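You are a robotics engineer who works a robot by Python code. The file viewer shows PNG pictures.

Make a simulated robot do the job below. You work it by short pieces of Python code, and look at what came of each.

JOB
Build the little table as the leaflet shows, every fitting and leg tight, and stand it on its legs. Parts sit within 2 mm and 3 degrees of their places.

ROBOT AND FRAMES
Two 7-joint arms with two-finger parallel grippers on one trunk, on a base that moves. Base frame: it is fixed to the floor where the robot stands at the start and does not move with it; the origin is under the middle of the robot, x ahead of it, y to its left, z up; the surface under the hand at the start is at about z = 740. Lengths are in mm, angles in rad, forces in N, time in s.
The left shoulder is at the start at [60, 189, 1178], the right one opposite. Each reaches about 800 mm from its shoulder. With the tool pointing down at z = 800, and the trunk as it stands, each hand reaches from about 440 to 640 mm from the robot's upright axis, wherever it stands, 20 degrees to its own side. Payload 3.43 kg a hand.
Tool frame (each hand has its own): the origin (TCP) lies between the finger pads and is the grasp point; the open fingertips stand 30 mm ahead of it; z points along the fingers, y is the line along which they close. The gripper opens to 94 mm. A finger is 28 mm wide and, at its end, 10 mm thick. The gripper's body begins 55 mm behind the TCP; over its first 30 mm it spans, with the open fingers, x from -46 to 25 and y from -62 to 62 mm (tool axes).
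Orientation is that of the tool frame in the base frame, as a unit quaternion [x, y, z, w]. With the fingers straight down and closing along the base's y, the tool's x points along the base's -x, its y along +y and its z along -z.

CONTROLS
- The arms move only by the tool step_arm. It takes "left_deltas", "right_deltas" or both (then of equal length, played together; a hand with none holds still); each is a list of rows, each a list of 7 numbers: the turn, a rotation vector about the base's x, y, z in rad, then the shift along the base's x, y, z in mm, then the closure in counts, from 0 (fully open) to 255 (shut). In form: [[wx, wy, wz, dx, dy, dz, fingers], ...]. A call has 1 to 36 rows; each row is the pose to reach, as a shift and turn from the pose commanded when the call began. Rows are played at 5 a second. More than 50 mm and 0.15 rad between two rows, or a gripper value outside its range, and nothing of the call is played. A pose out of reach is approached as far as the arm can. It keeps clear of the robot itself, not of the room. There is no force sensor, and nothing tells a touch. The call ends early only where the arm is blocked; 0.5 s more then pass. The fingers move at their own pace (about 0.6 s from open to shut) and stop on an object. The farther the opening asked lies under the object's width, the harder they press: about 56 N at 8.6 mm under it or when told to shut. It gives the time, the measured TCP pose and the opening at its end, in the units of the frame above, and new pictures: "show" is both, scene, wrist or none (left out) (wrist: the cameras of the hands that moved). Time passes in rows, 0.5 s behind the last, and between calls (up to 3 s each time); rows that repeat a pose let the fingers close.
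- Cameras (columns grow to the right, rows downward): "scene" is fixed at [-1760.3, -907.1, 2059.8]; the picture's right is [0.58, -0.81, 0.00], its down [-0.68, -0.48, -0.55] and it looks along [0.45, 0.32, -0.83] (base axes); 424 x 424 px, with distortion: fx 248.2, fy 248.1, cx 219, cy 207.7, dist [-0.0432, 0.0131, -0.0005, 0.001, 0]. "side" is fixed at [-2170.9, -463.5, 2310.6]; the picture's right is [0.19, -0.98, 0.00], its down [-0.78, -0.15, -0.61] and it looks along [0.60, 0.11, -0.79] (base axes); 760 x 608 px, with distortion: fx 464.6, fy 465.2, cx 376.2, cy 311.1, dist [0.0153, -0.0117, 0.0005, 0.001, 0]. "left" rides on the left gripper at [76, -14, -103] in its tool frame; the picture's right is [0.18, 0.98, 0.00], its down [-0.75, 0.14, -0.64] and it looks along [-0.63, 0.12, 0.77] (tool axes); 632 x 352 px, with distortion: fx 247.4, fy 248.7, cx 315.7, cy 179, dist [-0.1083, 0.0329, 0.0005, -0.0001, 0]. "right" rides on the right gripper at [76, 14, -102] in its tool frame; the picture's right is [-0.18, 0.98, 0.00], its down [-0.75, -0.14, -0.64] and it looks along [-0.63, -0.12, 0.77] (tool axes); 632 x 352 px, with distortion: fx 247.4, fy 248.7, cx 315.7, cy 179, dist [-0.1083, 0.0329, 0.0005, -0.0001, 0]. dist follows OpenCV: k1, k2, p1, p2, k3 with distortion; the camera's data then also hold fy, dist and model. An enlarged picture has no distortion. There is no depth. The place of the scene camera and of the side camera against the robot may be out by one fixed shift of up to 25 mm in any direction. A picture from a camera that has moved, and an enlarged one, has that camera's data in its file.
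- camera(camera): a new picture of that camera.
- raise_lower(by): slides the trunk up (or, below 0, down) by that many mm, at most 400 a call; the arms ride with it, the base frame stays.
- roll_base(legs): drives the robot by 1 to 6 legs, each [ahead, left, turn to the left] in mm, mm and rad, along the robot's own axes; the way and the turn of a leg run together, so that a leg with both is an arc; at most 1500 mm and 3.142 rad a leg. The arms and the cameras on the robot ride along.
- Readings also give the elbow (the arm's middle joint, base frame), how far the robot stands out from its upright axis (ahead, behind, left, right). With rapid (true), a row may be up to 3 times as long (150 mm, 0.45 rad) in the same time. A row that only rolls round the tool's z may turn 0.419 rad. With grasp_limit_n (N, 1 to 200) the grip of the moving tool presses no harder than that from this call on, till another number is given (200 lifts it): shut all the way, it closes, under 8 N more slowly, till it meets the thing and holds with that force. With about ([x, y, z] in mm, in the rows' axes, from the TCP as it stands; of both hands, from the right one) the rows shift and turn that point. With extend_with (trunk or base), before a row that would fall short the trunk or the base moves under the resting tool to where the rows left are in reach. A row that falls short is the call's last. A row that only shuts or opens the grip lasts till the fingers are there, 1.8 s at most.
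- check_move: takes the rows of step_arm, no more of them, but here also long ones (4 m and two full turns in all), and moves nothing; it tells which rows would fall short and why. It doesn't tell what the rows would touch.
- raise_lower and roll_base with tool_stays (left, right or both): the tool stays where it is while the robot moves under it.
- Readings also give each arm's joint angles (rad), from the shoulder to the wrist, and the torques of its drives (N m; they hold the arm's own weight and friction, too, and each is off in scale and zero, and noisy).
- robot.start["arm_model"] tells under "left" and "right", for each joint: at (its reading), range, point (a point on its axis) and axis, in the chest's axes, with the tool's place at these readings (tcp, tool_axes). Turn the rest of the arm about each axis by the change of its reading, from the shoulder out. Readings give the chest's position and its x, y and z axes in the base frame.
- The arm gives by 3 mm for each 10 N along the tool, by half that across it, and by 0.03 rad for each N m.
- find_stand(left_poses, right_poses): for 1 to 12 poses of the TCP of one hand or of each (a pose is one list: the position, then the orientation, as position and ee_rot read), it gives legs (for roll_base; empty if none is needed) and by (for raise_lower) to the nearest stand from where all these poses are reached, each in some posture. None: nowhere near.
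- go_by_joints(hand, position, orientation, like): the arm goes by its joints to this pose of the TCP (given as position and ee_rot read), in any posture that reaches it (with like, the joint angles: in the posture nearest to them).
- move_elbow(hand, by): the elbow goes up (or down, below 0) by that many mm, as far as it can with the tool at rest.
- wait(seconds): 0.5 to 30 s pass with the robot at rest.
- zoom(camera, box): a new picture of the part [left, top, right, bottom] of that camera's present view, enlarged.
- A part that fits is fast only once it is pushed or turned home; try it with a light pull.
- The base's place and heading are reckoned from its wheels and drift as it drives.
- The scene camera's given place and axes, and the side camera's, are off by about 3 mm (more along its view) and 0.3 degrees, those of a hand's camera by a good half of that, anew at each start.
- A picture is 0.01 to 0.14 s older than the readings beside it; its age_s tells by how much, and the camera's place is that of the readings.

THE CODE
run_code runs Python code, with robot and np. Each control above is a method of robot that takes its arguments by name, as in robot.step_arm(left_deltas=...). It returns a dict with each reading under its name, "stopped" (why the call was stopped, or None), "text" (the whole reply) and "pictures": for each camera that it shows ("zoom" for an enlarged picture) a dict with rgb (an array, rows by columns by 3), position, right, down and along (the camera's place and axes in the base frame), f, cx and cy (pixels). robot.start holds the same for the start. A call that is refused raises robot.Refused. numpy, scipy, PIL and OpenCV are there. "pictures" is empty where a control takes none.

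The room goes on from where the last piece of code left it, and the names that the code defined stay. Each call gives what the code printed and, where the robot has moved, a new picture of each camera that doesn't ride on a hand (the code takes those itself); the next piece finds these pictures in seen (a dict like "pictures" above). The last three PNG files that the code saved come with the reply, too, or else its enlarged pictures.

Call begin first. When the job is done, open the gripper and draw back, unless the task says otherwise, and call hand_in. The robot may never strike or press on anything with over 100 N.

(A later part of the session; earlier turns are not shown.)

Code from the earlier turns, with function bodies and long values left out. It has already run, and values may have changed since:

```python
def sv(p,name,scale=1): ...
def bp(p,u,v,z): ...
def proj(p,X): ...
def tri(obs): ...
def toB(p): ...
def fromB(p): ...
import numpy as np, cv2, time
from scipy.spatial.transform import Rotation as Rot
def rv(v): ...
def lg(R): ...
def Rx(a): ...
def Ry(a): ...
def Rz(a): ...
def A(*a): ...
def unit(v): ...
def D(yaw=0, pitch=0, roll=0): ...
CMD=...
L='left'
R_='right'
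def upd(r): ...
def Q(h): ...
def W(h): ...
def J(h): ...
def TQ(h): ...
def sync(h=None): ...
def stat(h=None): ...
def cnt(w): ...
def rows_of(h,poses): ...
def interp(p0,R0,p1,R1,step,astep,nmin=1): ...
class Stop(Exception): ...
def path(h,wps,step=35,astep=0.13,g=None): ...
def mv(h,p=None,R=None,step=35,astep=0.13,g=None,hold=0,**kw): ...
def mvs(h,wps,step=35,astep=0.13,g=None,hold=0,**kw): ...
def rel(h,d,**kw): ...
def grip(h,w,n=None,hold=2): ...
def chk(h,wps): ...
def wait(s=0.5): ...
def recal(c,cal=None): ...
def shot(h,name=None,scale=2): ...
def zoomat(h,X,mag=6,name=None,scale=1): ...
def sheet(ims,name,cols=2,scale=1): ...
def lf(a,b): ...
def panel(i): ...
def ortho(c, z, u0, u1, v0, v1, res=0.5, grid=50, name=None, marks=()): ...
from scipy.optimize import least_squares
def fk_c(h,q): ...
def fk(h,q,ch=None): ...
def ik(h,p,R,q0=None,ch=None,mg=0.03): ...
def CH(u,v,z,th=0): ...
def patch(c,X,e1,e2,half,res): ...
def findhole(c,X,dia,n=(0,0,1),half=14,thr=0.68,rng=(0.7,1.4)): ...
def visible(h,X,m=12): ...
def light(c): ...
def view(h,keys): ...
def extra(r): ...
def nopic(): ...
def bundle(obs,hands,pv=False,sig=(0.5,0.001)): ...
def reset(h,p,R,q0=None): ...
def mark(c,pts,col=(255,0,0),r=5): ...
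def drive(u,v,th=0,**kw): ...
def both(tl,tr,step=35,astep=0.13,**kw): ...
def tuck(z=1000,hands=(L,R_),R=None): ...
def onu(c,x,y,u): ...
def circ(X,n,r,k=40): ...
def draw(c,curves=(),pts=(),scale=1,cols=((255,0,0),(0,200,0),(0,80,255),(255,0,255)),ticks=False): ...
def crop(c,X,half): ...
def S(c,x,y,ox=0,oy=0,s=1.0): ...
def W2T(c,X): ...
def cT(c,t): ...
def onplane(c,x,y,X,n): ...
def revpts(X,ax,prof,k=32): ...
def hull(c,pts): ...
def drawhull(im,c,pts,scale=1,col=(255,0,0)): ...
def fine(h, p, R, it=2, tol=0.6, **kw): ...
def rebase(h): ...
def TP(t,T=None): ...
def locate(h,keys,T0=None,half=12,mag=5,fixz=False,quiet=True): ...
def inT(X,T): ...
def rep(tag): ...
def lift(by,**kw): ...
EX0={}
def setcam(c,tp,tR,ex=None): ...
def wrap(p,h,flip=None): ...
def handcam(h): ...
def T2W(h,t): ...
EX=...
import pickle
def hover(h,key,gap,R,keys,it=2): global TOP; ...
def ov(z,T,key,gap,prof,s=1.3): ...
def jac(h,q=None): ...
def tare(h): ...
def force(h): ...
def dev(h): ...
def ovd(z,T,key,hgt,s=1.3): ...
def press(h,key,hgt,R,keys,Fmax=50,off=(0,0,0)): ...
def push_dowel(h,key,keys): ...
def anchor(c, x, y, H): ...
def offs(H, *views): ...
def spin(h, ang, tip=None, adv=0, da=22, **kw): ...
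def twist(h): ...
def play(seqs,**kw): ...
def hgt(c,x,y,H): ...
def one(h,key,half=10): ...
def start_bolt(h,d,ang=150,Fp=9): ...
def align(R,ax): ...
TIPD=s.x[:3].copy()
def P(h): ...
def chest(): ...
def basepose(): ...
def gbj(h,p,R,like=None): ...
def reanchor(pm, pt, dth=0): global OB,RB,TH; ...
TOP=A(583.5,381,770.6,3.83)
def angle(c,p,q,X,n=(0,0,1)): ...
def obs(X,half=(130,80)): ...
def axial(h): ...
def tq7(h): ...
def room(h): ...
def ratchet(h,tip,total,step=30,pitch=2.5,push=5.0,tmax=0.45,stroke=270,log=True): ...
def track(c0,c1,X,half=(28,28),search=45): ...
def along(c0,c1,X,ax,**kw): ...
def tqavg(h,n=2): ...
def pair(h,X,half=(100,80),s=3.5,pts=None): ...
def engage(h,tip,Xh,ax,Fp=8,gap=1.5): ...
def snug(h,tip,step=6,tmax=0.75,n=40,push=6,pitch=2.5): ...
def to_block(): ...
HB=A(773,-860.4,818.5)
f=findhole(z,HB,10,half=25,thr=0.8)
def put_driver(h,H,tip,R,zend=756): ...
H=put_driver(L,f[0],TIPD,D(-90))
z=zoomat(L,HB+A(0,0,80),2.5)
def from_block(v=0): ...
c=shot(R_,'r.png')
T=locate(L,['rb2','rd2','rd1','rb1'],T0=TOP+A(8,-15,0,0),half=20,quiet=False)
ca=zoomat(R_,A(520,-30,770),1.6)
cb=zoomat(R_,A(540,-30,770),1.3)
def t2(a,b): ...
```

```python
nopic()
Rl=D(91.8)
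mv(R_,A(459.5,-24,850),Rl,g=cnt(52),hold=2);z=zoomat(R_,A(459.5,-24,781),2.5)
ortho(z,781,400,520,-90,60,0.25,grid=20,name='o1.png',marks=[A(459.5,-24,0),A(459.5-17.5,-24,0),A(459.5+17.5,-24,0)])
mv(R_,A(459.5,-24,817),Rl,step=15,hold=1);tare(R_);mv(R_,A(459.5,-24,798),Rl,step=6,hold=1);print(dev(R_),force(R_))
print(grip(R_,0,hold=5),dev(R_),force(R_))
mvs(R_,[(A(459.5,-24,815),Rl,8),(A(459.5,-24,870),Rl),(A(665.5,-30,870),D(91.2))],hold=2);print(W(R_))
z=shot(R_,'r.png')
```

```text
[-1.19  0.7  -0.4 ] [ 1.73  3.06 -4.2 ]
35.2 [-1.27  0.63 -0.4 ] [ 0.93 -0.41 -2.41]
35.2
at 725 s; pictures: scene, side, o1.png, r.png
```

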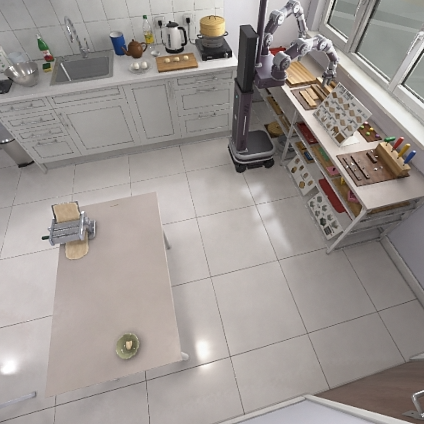

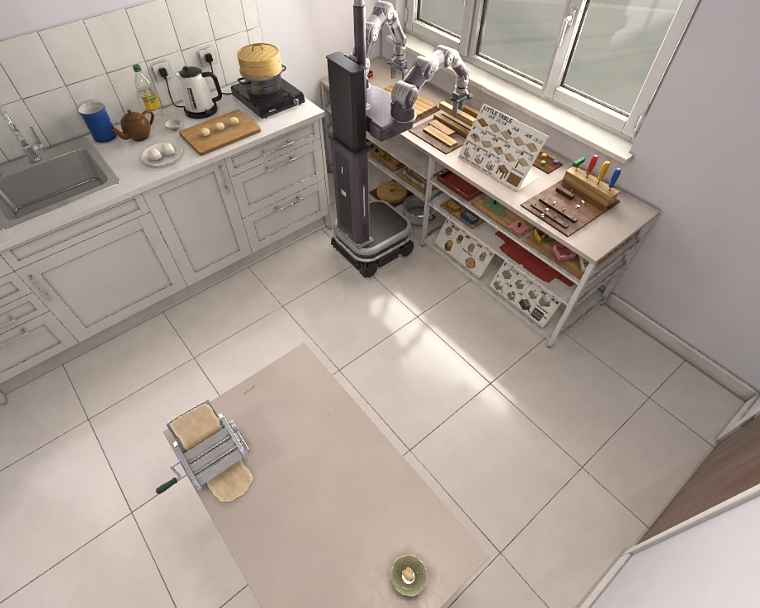

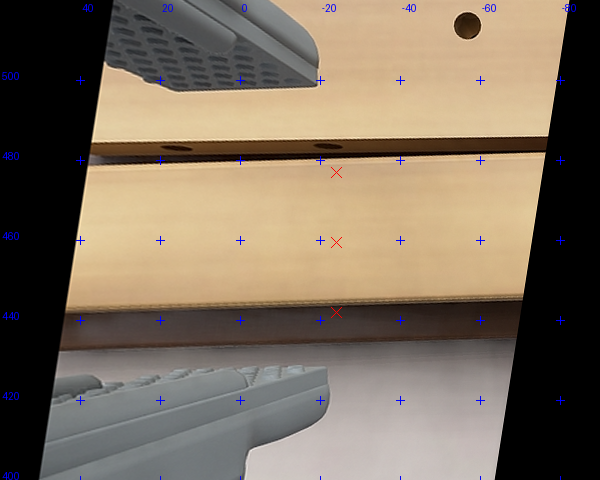

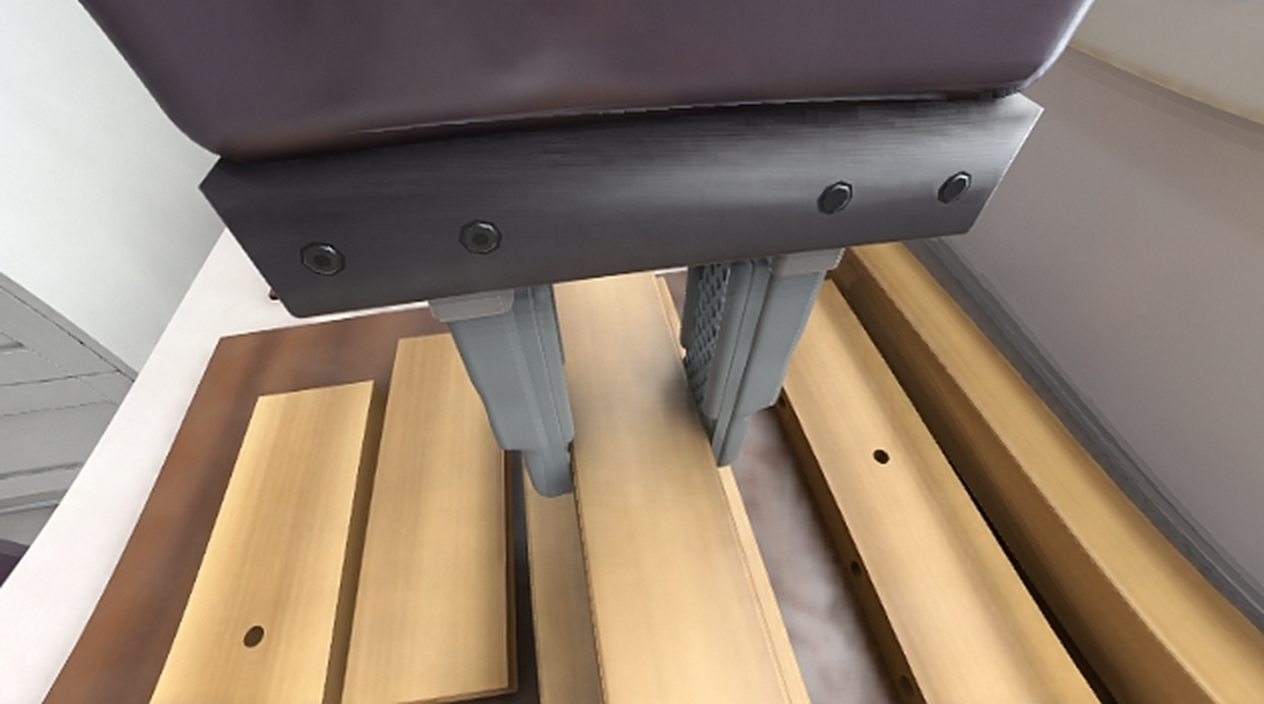

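```python
nopic()
def setdown(h,zs,Fm=4,dm=2.2):
    tare(h)
    for zz in zs:
        p=CMD[h][0].copy();p[2]=zz;mv(h,p,step=4,hold=1);F=force(h);dz=dev(h)[2]
        if -F[2]>Fm+3 or dz>dm+1.5 or (-F[2]>Fm and dz>dm-1): break
    print('down at',zz,F,dz);return zz
mv(R_,A(668,-30,842),step=10,hold=1);setdown(R_,np.arange(838,825,-2))
grip(R_,56,hold=3);rel(R_,(0,0,45),step=15)
mv(R_,A(517.5,-116,850),D(90),g=cnt(84),hold=2);z=zoomat(R_,A(517,-90,764),1.8)
ortho(z,764,450,590,-180,0,0.25,grid=20,name='o1.png');print(findhole(z,A(517,-53,764),7))
```

```text
down at 832 [ 4.55  0.93 -8.07] 1.4999999999997726
(array([517.44, -51.37, 764.  ]), np.float64(7.466937770194203))
at 732 s; pictures: scene, side, o1.png
```

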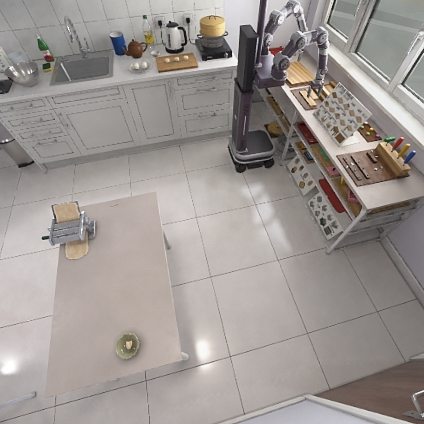

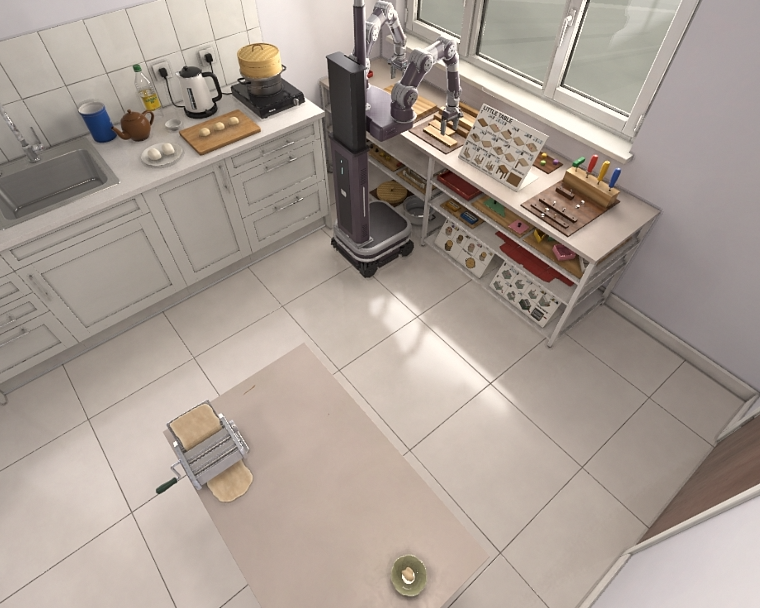

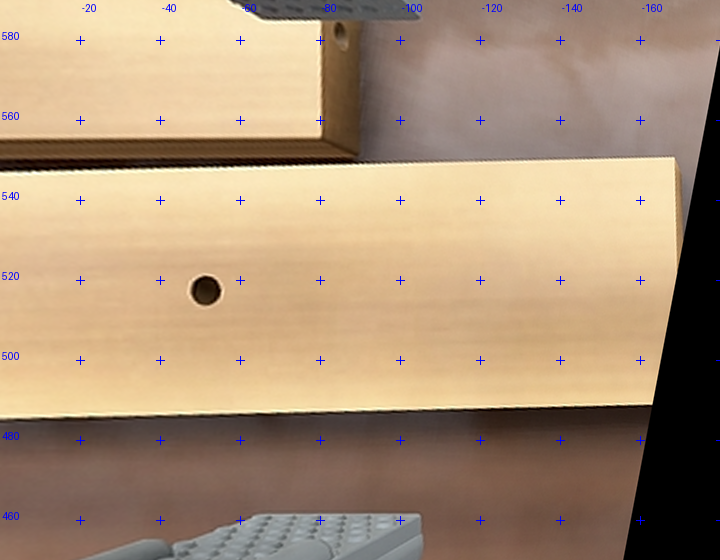

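```python
nopic()
Rr=D(91.2);pg=A(518.8,-116,778.5)
mv(R_,pg+A(0,0,25),Rr,step=20,hold=1);tare(R_);mv(R_,pg,Rr,step=6,hold=1);print(dev(R_),force(R_))
print(grip(R_,0,hold=5),dev(R_),force(R_))
# rail frame: origin mid of the rail, x = inner face normal, y = length, z = up when mounted (plain edge)
Rrail=Rz(1.2)@np.stack([A(0,0,1),A(0,-1,0),A(1,0,0)],1);prail=A(517.4,-51.4,755)
def grabbed(h,p,R): return (CMD[h][1].T@(p-CMD[h][0]),CMD[h][1].T@R)
def objpose(h,G): return CMD[h][0]+CMD[h][1]@G[0],CMD[h][1]@G[1]
def handfor(G,p,R): Rh=R@G[1].T;return A(p)-Rh@G[0],Rh
G1=grabbed(R_,prail,Rrail);print(G1,np.linalg.det(Rrail))
mvs(R_,[(pg+A(0,0,15),Rr,6),(pg+A(0,0,120),Rr)],hold=1)
Rho=np.stack([A(-1,0,0),A(0,-1,0),A(0,0,1)],1)
for pho in (A(560,60,900),A(600,60,900),A(600,30,880)):
    ph,Rh=handfor(G1,pho,Rho);print(ph,chk(R_,[(ph,Rh)]),ik(R_,ph,Rh,[0,.5,.5,1.8,0,-1.3,-1.5]),ik(L,pho+A(0,0,25),D(-90)))
```

```text
[-0.24 -0.72  1.9 ] [-2.36 -2.75 -3.01]
59.3 [-0.48 -1.2   1.8 ] [ 0.23 -0.63 -5.54]
(array([-64.62,   0.05,  23.5 ]), array([[ 0.,  1., -0.],
       [ 0., -0., -1.],
       [-1.,  0.,  0.]])) 0.9999999999999999
[536.5   -4.62 900.05] right hand would fall short: row 1 (row 1: joint 3 at its end (1 is at the shoulder); short by 77.0 mm and 1.082 rad; another posture of the arm reaches the last pose; with extend_with the robot looks for a place from which the rows are in reach) (array([-0.62,  1.03,  0.81,  1.63,  0.64, -1.84, -1.38]), 2.639272693747621e-05) (array([-0.41,  0.7 ,  0.39,  1.4 , -0.  ,  0.65, -1.15]), 1.7198702272559936e-05)
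[576.5   -4.62 900.05] right hand would fall short: row 1 (row 1: joint 3 at its end (1 is at the shoulder); short by 86.0 mm and 1.082 rad; another posture of the arm reaches the last pose; with extend_with the robot looks for a place from which the rows are in reach) (array([-0.53,  1.05,  0.75,  1.56,  0.54, -1.76, -1.46]), 2.2983742595256185e-05) (array([-0.38,  0.83,  0.31,  1.24, -0.  ,  0.76, -1.18]), 1.8783981684993298e-05)
[576.5  -34.62 880.05] right hand would fall short: row 1 (row 1: joint 3 at its end (1 is at the shoulder); short by 70.0 mm and 1.082 rad; another posture of the arm reaches the last pose; with extend_with the robot looks for a place from which the rows are in reach) (array([-0.43,  1.12,  0.76,  1.53,  0.44, -1.81, -1.46]), 0.00020659313994955236) (array([-0.44,  0.92,  0.29,  1.17, -0.  ,  0.76, -1.13]), 1.958733151608046e-05)
at 738 s; pictures: scene, side
```

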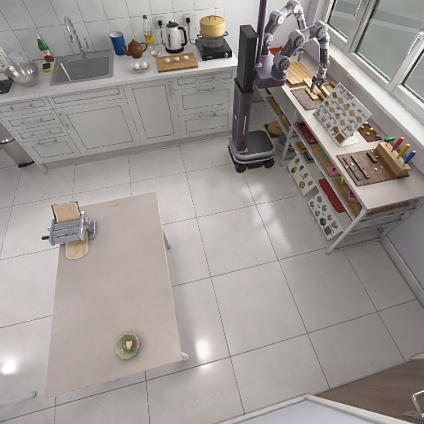

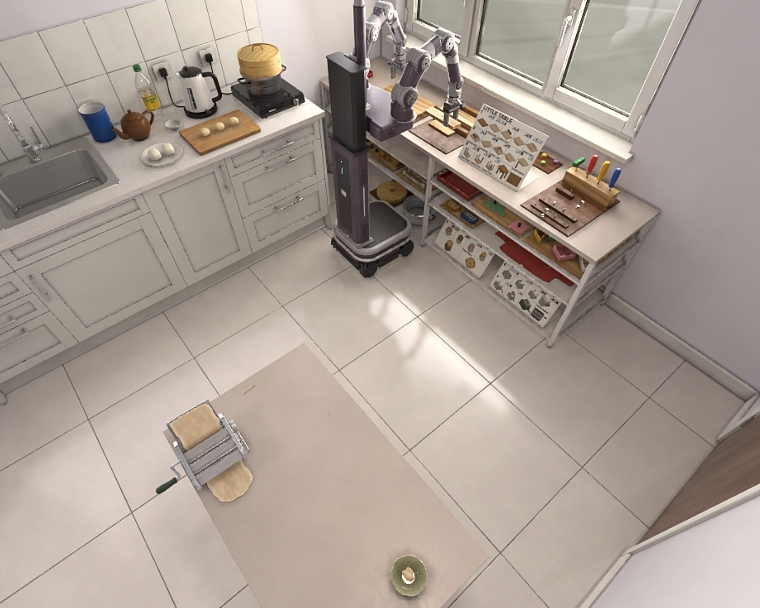

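```python
nopic()
pho=A(590,60,920);ph,Rh=handfor(G1,pho,Rho)
sh=fk(R_,J(R_))[2][1];print(sh)
mvs(R_,[(A(520,sh[1],950),D(90))])
mvs(R_,[(A(590,sh[1],950),Ry(-45)@D(90)),(A(600,sh[1],950),Ry(-90)@D(90))],astep=0.1)
mvs(R_,[(ph,Rh)],hold=1);stat(R_)
mvs(L,[(A(560,250,1030),D(-45)),(pho+A(0,0,100),D(-90))],g=cnt(45),hold=2);stat(L)
cl=zoomat(L,pho+A(0,0,30),1.3);cr=shot(R_)
def boxpts(p,R,sz):
    s=A(sz)/2;o=[(-1,-1,1),(1,-1,1),(1,1,1),(-1,1,1),(-1,-1,1),(-1,-1,-1),(1,-1,-1),(1,-1,1),(1,-1,-1),(1,1,-1),(1,1,1),(1,1,-1),(-1,1,-1),(-1,1,1),(-1,1,-1),(-1,-1,-1)]
    pts=np.array([p+R@(s*A(k)) for k in o]);return np.concatenate([np.linspace(a,b,8) for a,b in zip(pts[:-1],pts[1:])])
RS=(18,234,61)
sheet([draw(cl,[boxpts(pho,Rho,RS)],scale=1.8),draw(cr,[boxpts(pho,Rho,RS)],scale=1.8)],'z1.png',1)
```

```text
[ 147.35 -135.15 1162.03]
right p [565.77  -5.09 919.6 ] err [-0.73 -0.48 -0.45] rerr [-0.07 -0.15  0.56] w 59.3 q [-0.55  0.52  1.46  1.15  0.53 -1.56 -1.58]
left p [ 590.27   61.58 1019.1 ] err [ 0.27  1.58 -0.9 ] rerr [-0.15 -0.06 -0.06] w 44.7 q [-0.38  0.69  0.08  1.44  0.    0.93 -1.18]
at 748 s; pictures: scene, side, z1.png
```

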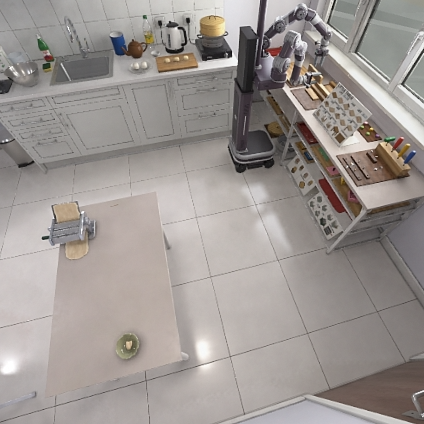

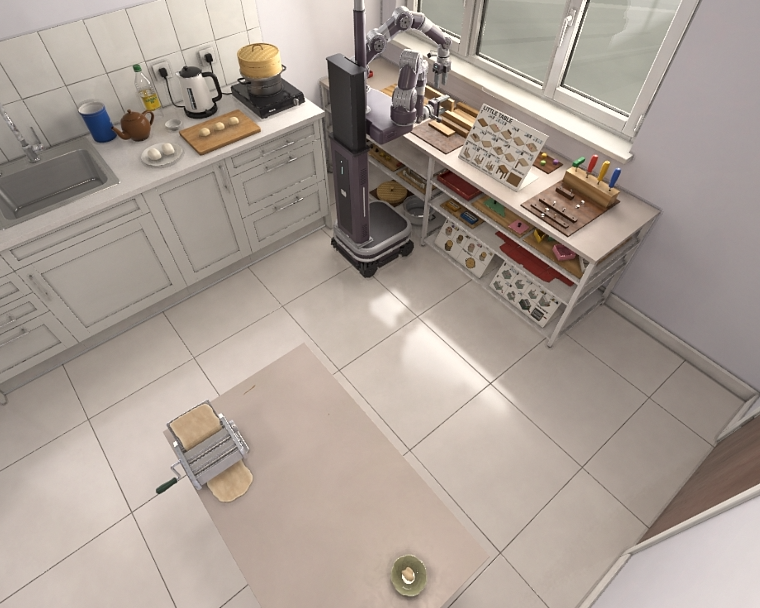

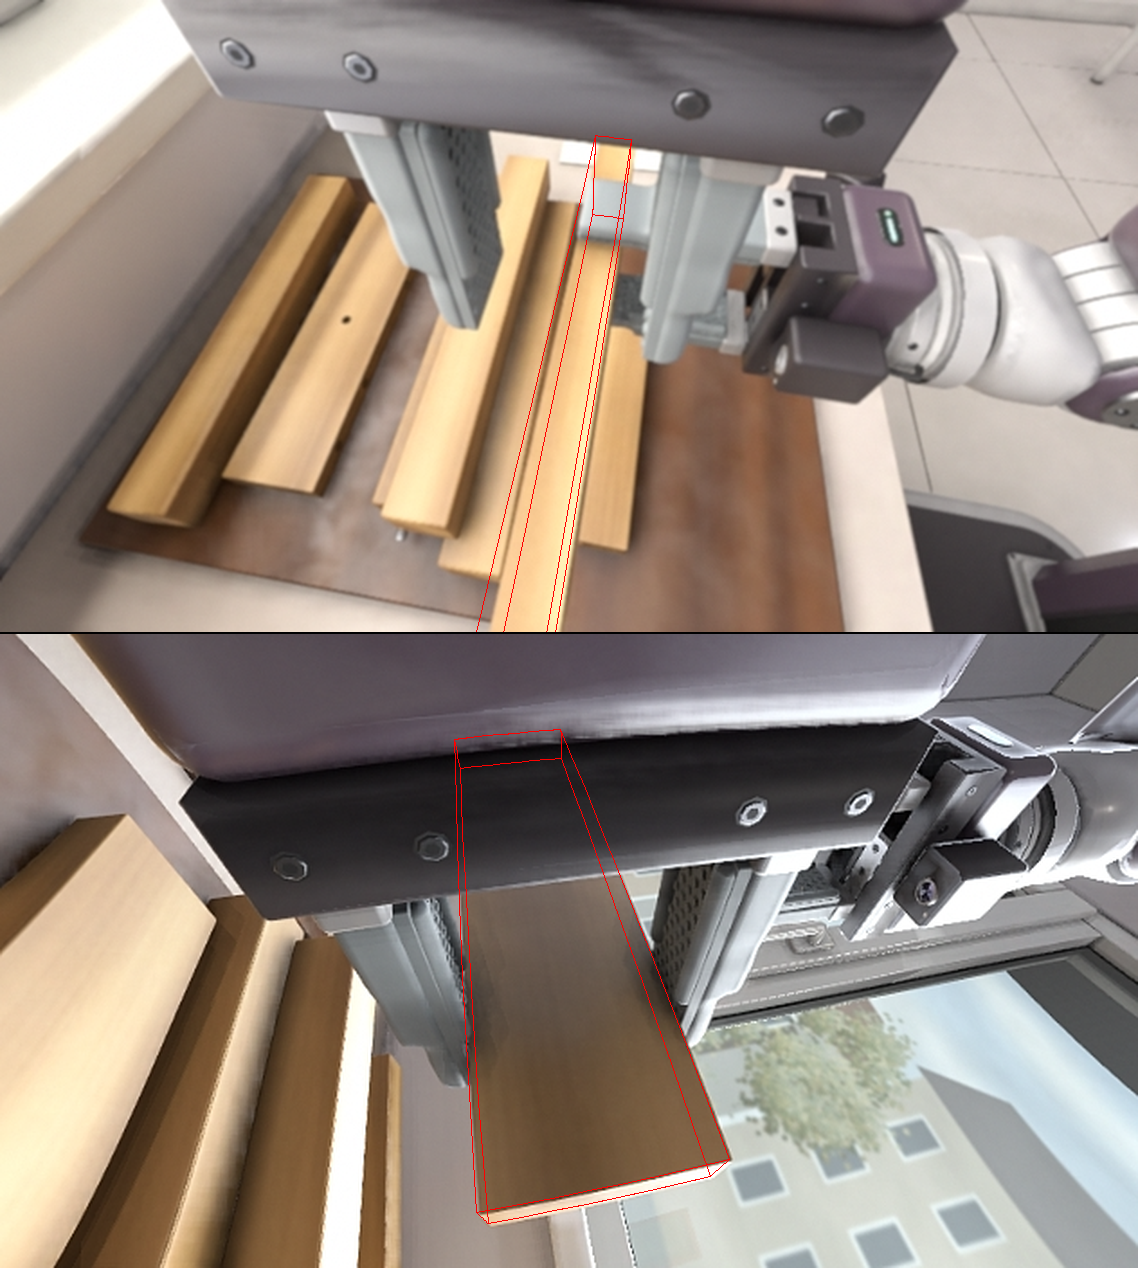

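```python
nopic()
pl=pho+A(-1.5,0,30.5)
mv(L,pl+A(0,0,38),step=20,hold=1);tare(L);mv(L,pl,step=8,hold=1);print(dev(L),force(L))
print(grip(L,0,hold=5),dev(L),force(L),dev(R_))
grip(R_,84,hold=4);print(W(L),dev(L))
G2=grabbed(L,pho+A(-1.5,0,0),Rho);print(G2)
mvs(R_,[(CMD[R_][0]+A(-45,0,0),None,15),(CMD[R_][0]+A(-45,-125,20),None)])
mvs(L,[(A(540,200,980),D(-90))]);mv(L,A(500,280,960),D(0));mv(L,A(500,300,960),D(90),hold=2);stat()
p,R=objpose(L,G2);print(p,R)
cl=shot(L);sv(dict(rgb=draw(cl,[boxpts(p,R,RS)],scale=1.8)),'z1.png')
```

```text
[-0.53  2.33  0.6 ] [-1.91  1.03  1.19]
17.8 [-0.63  1.84  1.7 ] [ 4.04 -0.58 -2.83] [ 0.07 -1.51 -1.75]
17.8 [-0.33  3.46  0.6 ]
(array([ 0. ,  0. , 30.5]), array([[ 0., -1.,  0.],
       [-1., -0.,  0.],
       [ 0.,  0., -1.]]))
left p [500.   302.49 961.3 ] err [0.   2.49 1.3 ] rerr [ 0.56  0.13 -0.32] w 17.8 q [ 0.17  0.4   0.38  1.87 -0.02  0.49  1.41]
right p [ 522.36 -128.52  938.  ] err [ 0.86  1.1  -2.05] rerr [-0.07  0.03  0.27] w 84.7 q [-0.04  0.44  1.5   1.46  0.03 -1.82 -1.56]
base [84.2  53.02 -0.01] chest z 1155.1 t 764.9
[500.  300.  929.5] [[ 1.  0.  0.]
 [-0.  1.  0.]
 [ 0.  0.  1.]]
at 765 s; pictures: scene, side, z1.png
```

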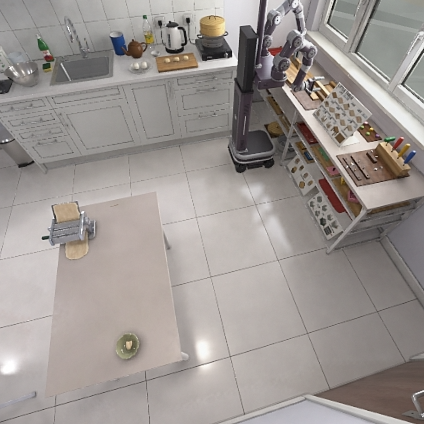

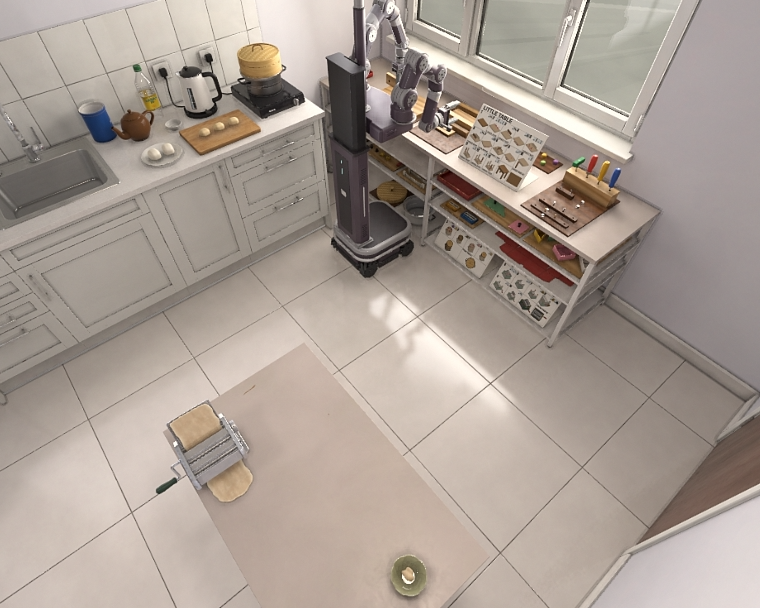

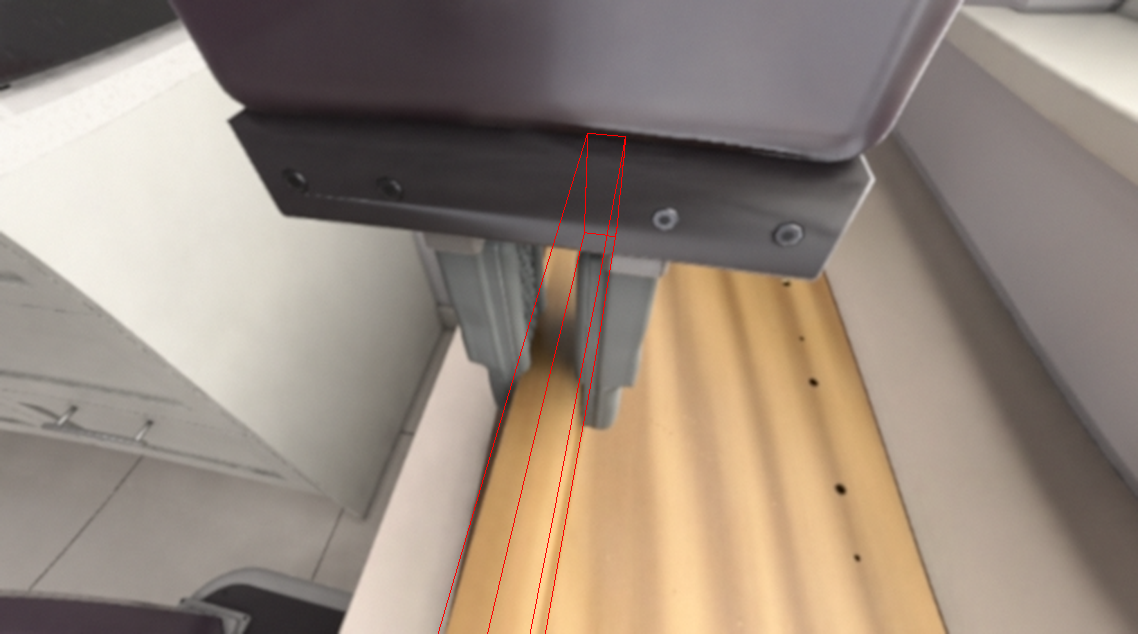

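```python
nopic()
T=locate(L,['rb2','rd2','rd1','rb1'],quiet=False);TOP=T
mv(L,*handfor(G2,TP((-95,0,30.5+28.5+25)),Rz(TOP[3])),hold=1)
mvs(R_,[(A(480,0,930),D(0,70)),(A(380,240,860),D(35,50))],g=cnt(94),hold=2);stat()
p,R=objpose(L,G2)
cr=shot(R_);z=zoomat(R_,p+A(0,0,-30),1.8)
sheet([draw(cr,[boxpts(p,R,RS)],scale=1.8),draw(z,[boxpts(p,R,RS)],[TP((-95,y,hh)) for y,hh in((-85,28.5),(-42,14),(42,14),(85,28.5))],scale=1.8)],'z1.png',1)
```

```text
locate ['rb2', 'rd2', 'rd1', 'rb1'] [583.15 379.64 769.3    4.38] res 0.19
Traceback (most recent call last):
  File "code81", line 5, in <module>
    mvs(R_,[(A(480,0,930),D(0,70)),(A(380,240,860),D(35,50))],g=cnt(94),hold=2);stat()
    ~~~^^^^^^^^^^^^^^^^^^^^^^^^^^^^^^^^^^^^^^^^^^^^^^^^^^^^^^^^^^^^^^^^^^^^^^^^
Stop: CHECK: right hand would fall short: row 14, 15, 16, 17, 18, 19, 20, 21, 22, 23 (row 14: the arm would meet the robot's body; short by 26.0 mm and 0.07 rad; the last pose is in reach with the trunk moved by -200.0 mm; with extend_with the robot looks for a place from which the rows are in reach)
at 766 s; pictures: scene, side
```

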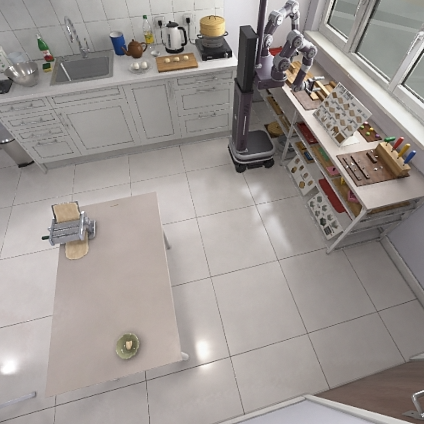

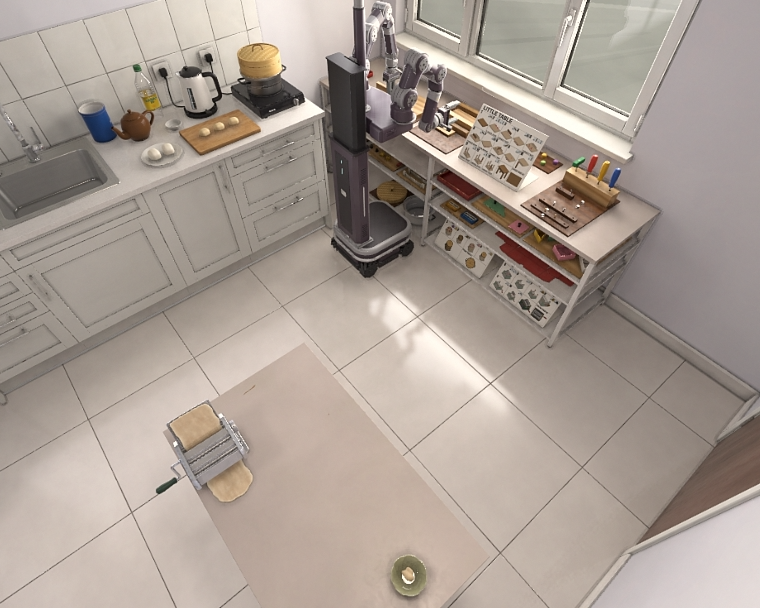

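```python
nopic()
lib18=r'''
_wrap1=wrap
def wrap(p,h,flip=None):
    c=_wrap1(p,h,flip)
    if h in (L,R_):
        s=-1 if c['flip'] else 1;M=np.stack([s*c['raw']['right'],s*c['raw']['down'],c['raw']['along']],1)
        Rc=Rot.from_matrix(M).as_matrix()@EX0[h][1].T;Rm=rv(0.4*lg(Q(h)@Rc.T))@Rc
        d=P(h)-CMD[h][0];tp=CMD[h][0] if np.linalg.norm(d)<3.5 else P(h)
        c=setcam(c,tp,Rm)
    return c
def handcam(h):
    if h not in (L,R_): return wrap(robot.start['pictures'][h],h)
    c=dict(h=h,flip=False,f=247.4,fy=248.7,cx=315.7,cy=179.,dist=A(-0.1083,0.0329,0.0005,-0.0001,0))
    return setcam(c,P(h),Q(h))
def T2W(h,t): return CMD[h][0]+Q(h)@A(t)
def resync(h,n=4):
    e=[];w=[];p,R=CMD[h]
    for i in range(n):
        mv(h,p+A(0,0,2.5*((i+1)%2)),R,hold=1);e.append(dev(h));w.append(lg(Q(h)@CMD[h][1].T))
    CMD[h]=(CMD[h][0]+np.mean(e,0),rv(np.mean(w,0))@CMD[h][1]);print('resync',h,np.mean(e,0),np.degrees(np.mean(w,0)))
'''
exec(lib18);open('lib.py','a').write(lib18);pickle.dump((EX,EX0),open('EX.pkl','wb'))
resync(L)
T=locate(L,['rb2','rd2','rd1','rb1'],quiet=False)
if T is not None: TOP=T
mv(L,*handfor(G2,TP((-95,0,30.5+28.5+25)),Rz(TOP[3])),hold=1)
mvs(R_,[(A(520,-50,930),D(10,70)),(A(480,100,900),D(40,55)),(A(405,235,860),D(58,45))],g=cnt(94),hold=2);stat()
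p,R=objpose(L,G2)
cr=shot(R_);z=zoomat(R_,p+A(0,-15,-30),1.8)
sheet([draw(cr,[boxpts(p,R,RS)],scale=1.8),draw(z,[boxpts(p,R,RS)],[TP((-95,y,hh)) for y,hh in((-85,28.5),(-42,14),(42,14),(85,28.5))],scale=1.8)],'z1.png',1)
```

```text
resync left [0.52 3.01 0.68] [ 0.38  0.03 -0.03]
locate ['rb2', 'rd2'] [583.33 383.75 772.09   3.71] res 0.03
left p [488.61 377.82 884.6 ] err [ 0.08  0.23 -1.99] rerr [-0.26 -0.02  0.22] w 17.8 q [0.38 0.59 0.45 1.76 0.02 0.33 1.24]
right p [405.07 237.49 859.9 ] err [ 0.07  2.49 -0.1 ] rerr [ 0.18 -0.02  0.12] w 93.5 q [-0.95  0.48  1.05  1.46 -0.08 -0.64  0.02]
base [84.2  53.02 -0.01] chest z 1153.5 t 774.6
at 775 s; pictures: scene, side, z1.png
```

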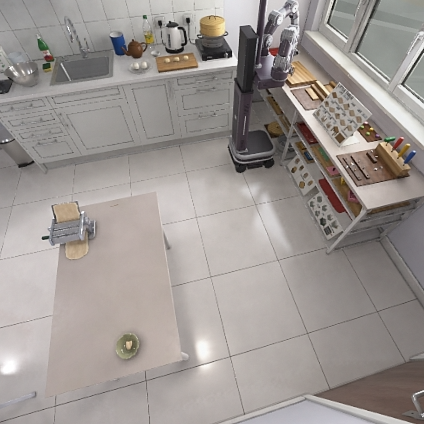

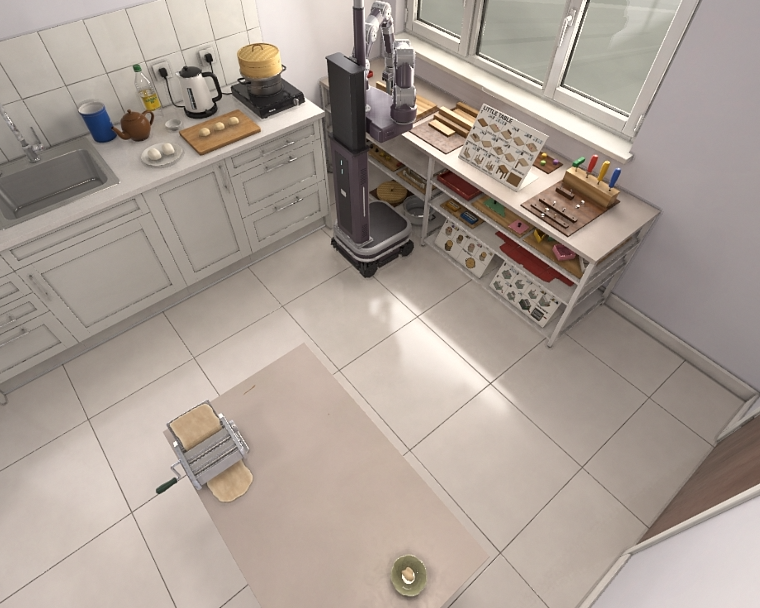

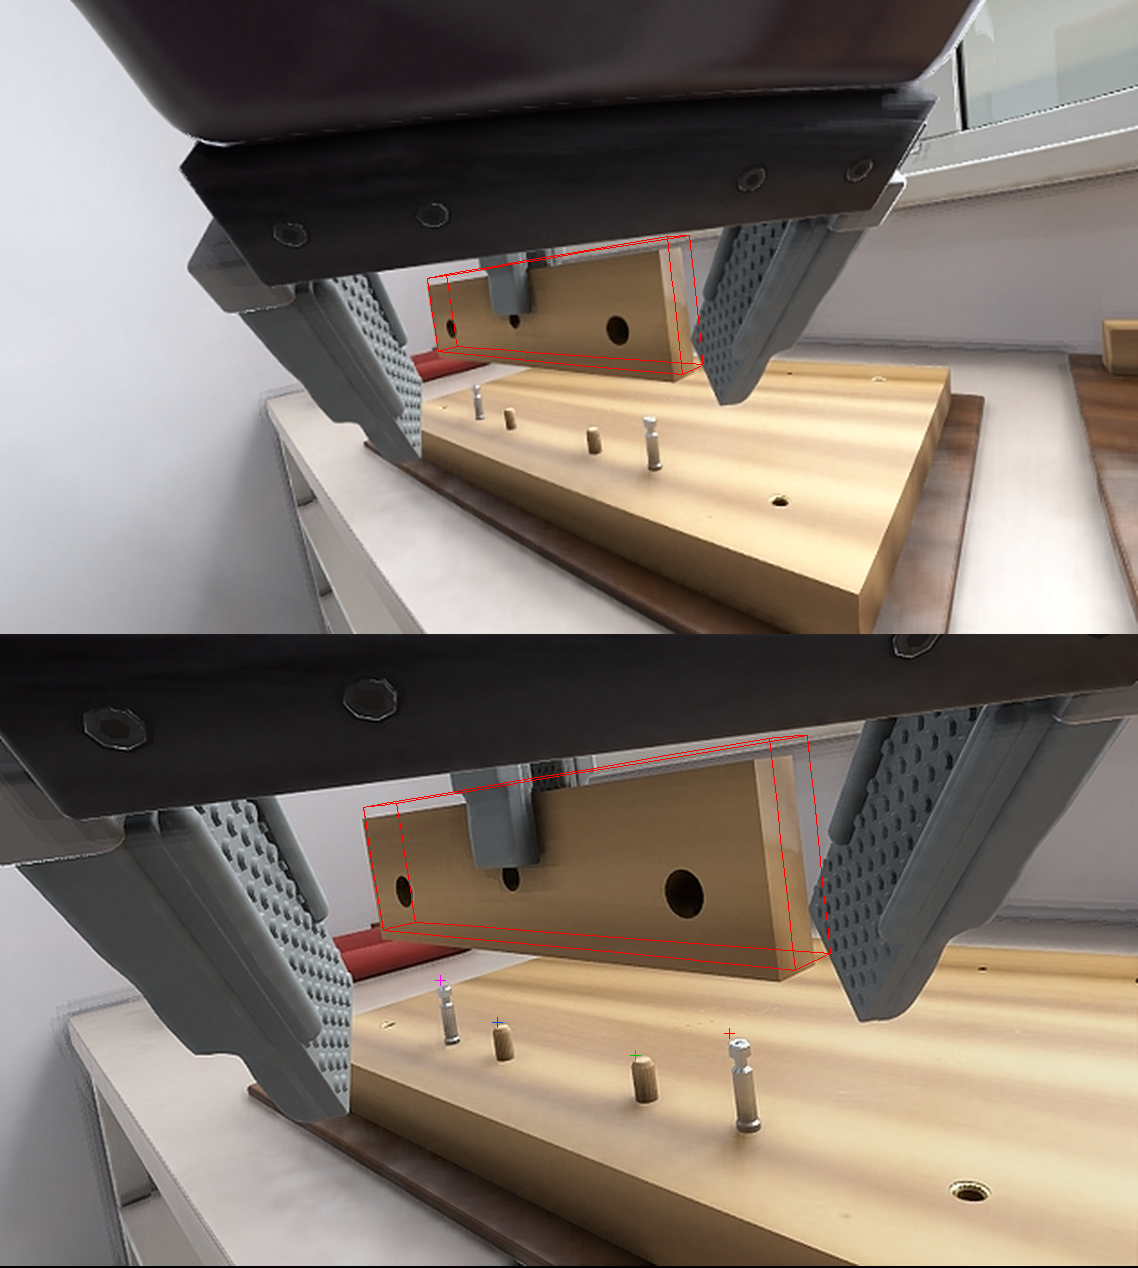

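```python
nopic()
G2=(G2[0]+A(0,0,3),G2[1])
mv(L,*handfor(G2,TP((-95,0,30.5+28.5+8)),Rz(TOP[3])),step=8,hold=2)
p,R=objpose(L,G2)
TL=locate(L,['rb2','rd2','rd1','rb1'],quiet=False)
zn=zoomat(R_,TP((-98,-88,42)),3.6);zf=zoomat(R_,TP((-98,60,42)),4.2)
FH={}
for k,y,zz,dia in (('n',-85,-6,15),('f',85,-6,15),('c',0,0,10)):
    X=p+R@A(-9,y,zz);z=zoomat(R_,X,6);f=findhole(z,X,dia,n=R[:,0],half=20,thr=0.55,rng=(0.5,1.4));FH[k]=(z,f);print(k,None if f is None else (R.T@(f[0]-p),f[1]))
sheet([zn,zf],'z1.png',1,2)
```

```text
locate ['rb2', 'rd2'] [582.68 382.94 770.79   3.89] res 0.01
n (array([ -9.  , -82.1 ,  -6.12]), np.float64(14.71745600809956))
f (array([-9.  , 88.36, -6.5 ]), np.float64(14.693645892042639))
c None
at 776 s; pictures: scene, side, z1.png
```

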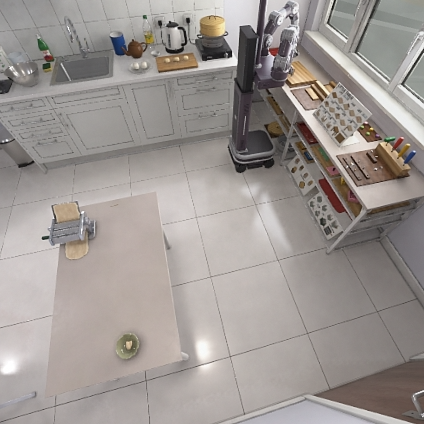

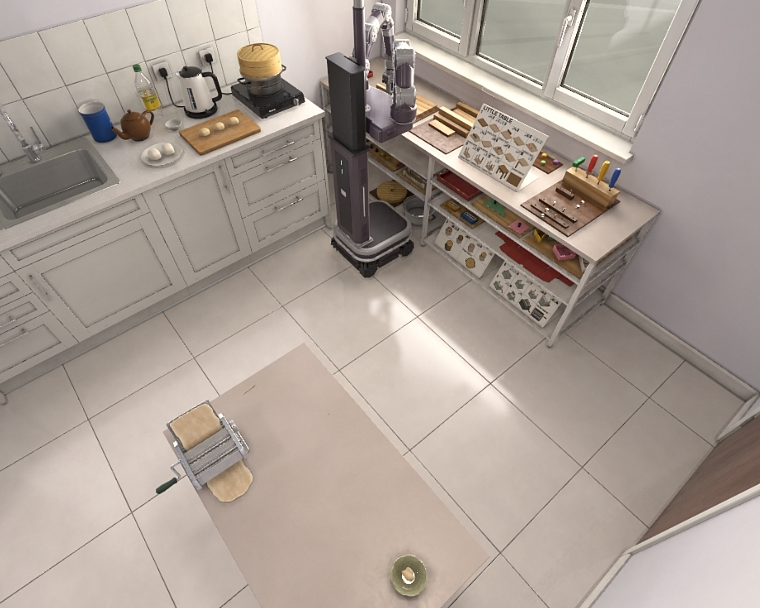

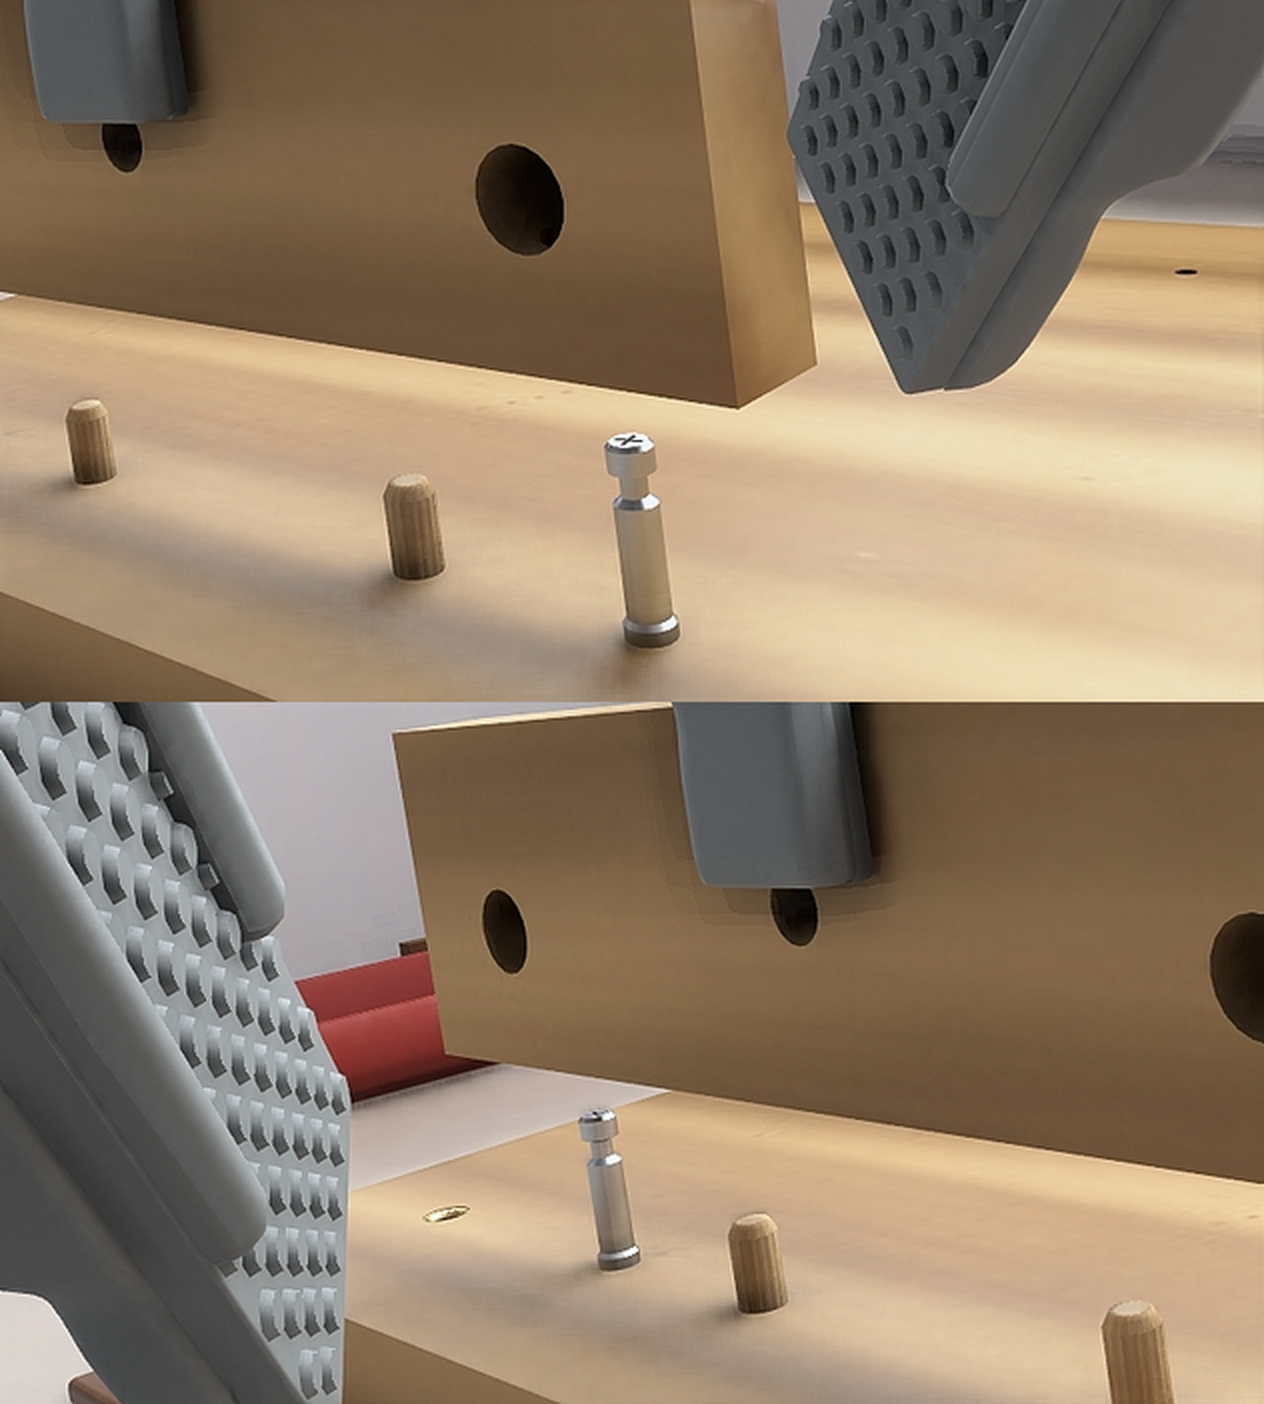

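```python
nopic()
def fit_rail(tp,rp,T0,p0,R0):
    # tp: [(S,pt in top frame with 'hb' allowed)], rp: [(S,(x,y,z) with 'L','hc')]
    def f(y):
        T=y[:4];res=[]
        for (c,a,b),t in tp: res+=list(proj(c,TP([y[4] if k=='hb' else k for k in t],T))-(a,b))
        Rr=rv(y[8:11]/1000)@R0
        for (c,a,b),t in rp:
            t=[{'L':y[11],'-L':-y[11],'hc':y[12],'H':y[13],'-H':-y[13]}.get(k,k) if isinstance(k,str) else k for k in t];res+=list(proj(c,y[5:8]+Rr@A(t))-(a,b))
        return np.r_[res,(y[4]-27.5)/1,y[9]/4,(y[11]-116)/2,(y[12]+6)/1,(y[13]-30)/1]
    s=least_squares(f,np.r_[T0,27.5,p0,0,0,0,116,-6,30]);y=s.x;T=y[:4];Rr=rv(y[8:11]/1000)@R0
    print('res',s.fun.round(1));print('top',T,'hb',y[4].round(2),'dims',y[11:]);print('rail in top',inT(y[5:8],T),'rot',np.degrees(lg(Rz(-T[3])@Rr)))
    return inT(y[5:8],T),Rz(-T[3])@Rr,y
def SH(k): return (FH[k][0],*proj(FH[k][0],FH[k][1][0]))
n_=lambda x,y:S(zn,x,y,0,0,2);f_=lambda x,y:S(zf,x,y,0,702,2)
tp=[(n_(628,440),(-95,-85,'hb')),(n_(652,638),(-95,-85,0)),(n_(407,482),(-95,-42,14)),(n_(86,406),(-95,42,14)),(f_(597,1113),(-95,85,'hb')),(f_(619,1264),(-95,85,0)),(f_(753,1220),(-95,42,14))]
rp=[(SH('n'),(-9,-85,'hc')),(SH('f'),(-9,85,'hc')),(n_(738,408),(-9,'-L','-H')),(n_(817,364),(9,'-L','-H')),(n_(122,147),(-9,0,0)),(f_(446,1053),(-9,'L','-H')),(f_(393,733),(-9,'L','H')),(f_(795,916),(-9,0,0))]
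pr,Rr,y=fit_rail(tp,rp,TOP,p,R)
print('by left cam',inT(T2W(L,G2[0]),TL),np.degrees(lg(Rz(-TL[3])@Q(L)@G2[1])))
print(inT(bp(*n_(1186,272),y[2]),y[:4]),inT(bp(*f_(446,1214),y[2]),y[:4]))
```

```text
res [ 0.1  0.1 -0.  -0.2  0.3  0.  -0.3 -0.3 -0.  -0.2  0.8  0.  -0.8  0.5  0.2  0.1  0.5 -0.1 -0.   0.8 -0.5  0.6  0.4 -2.  -0.7  0.3 -0.3  2.2  0.2 -2.  -0.1
 -0.5 -0.4  0.6 -0.3]
top [583.26 380.67 771.12   3.8 ] hb 27.41 dims [115.18  -5.4   29.65]
rail in top [-93.57   7.62  66.76] rot [-0.02 -0.11  0.26]
by left cam [-94.29   0.89  68.3 ] [-0.26 -0.    0.05]
[ 96.45 -84.69   0.  ] [-95.1  150.07   0.  ]
at 776 s; pictures: none, as the robot has not moved
```

```python
nopic()
TRt=y[:4].copy();hc=y[12]
def railcheck(x=-95):
    out=[]
    for yy in (-85,85):
        X=TP((x-9,yy,inT(T2W(L,G2[0]),TOP)[2]+hc),TRt);z=zoomat(R_,X,6);f=findhole(z,X,15,n=Rz(TRt[3])[:,0],half=20,thr=0.55)
        out.append(None if f is None else (inT(f[0],TRt)-A(x-9,yy,30+hc)).round(2))
    return out
mv(L,CMD[L][0]+Rz(3.8)@A(-1.0,-7.0,-5),Rz(-0.15)@CMD[L][1],step=4,hold=2)
TL=locate(L,['rb2','rd2','rd1','rb1']);print('left',inT(T2W(L,G2[0]),TL),np.degrees(lg(Rz(-TL[3])@Q(L)@G2[1])));print(railcheck())
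tare(L)
for i in range(5):
    rel(L,(0,0,-2.5),hold=1);F=force(L);print(i,dev(L),F)
    if -F[2]>9: break
print(railcheck())
z=zoomat(R_,TP((-98,-20,30)),2.5);sv(z,'z1.png',1.8)
```

```text
left [-96.46  -7.04  62.95] [-0.41 -0.06 -0.4 ]
[array([ 0.  ,  0.64, 31.47]), array([ 0.  ,  0.66, 31.33])]
0 [ 0.7  -0.87  1.41] [-2.16 -1.03  1.26]
1 [ 1.54 -1.05  0.91] [-1.41 -1.87  1.09]
2 [ 0.39 -0.07  1.11] [-2.42 -0.56  1.67]
3 [ 0.87 -0.45  0.81] [-1.82 -1.53  0.75]
4 [-0.05  1.01  0.31] [-1.21 -2.72 -1.97]
[array([ 0.  , -0.17, 19.32]), array([ 0.  ,  0.51, 19.35])]
at 780 s; pictures: scene, side, z1.png
```

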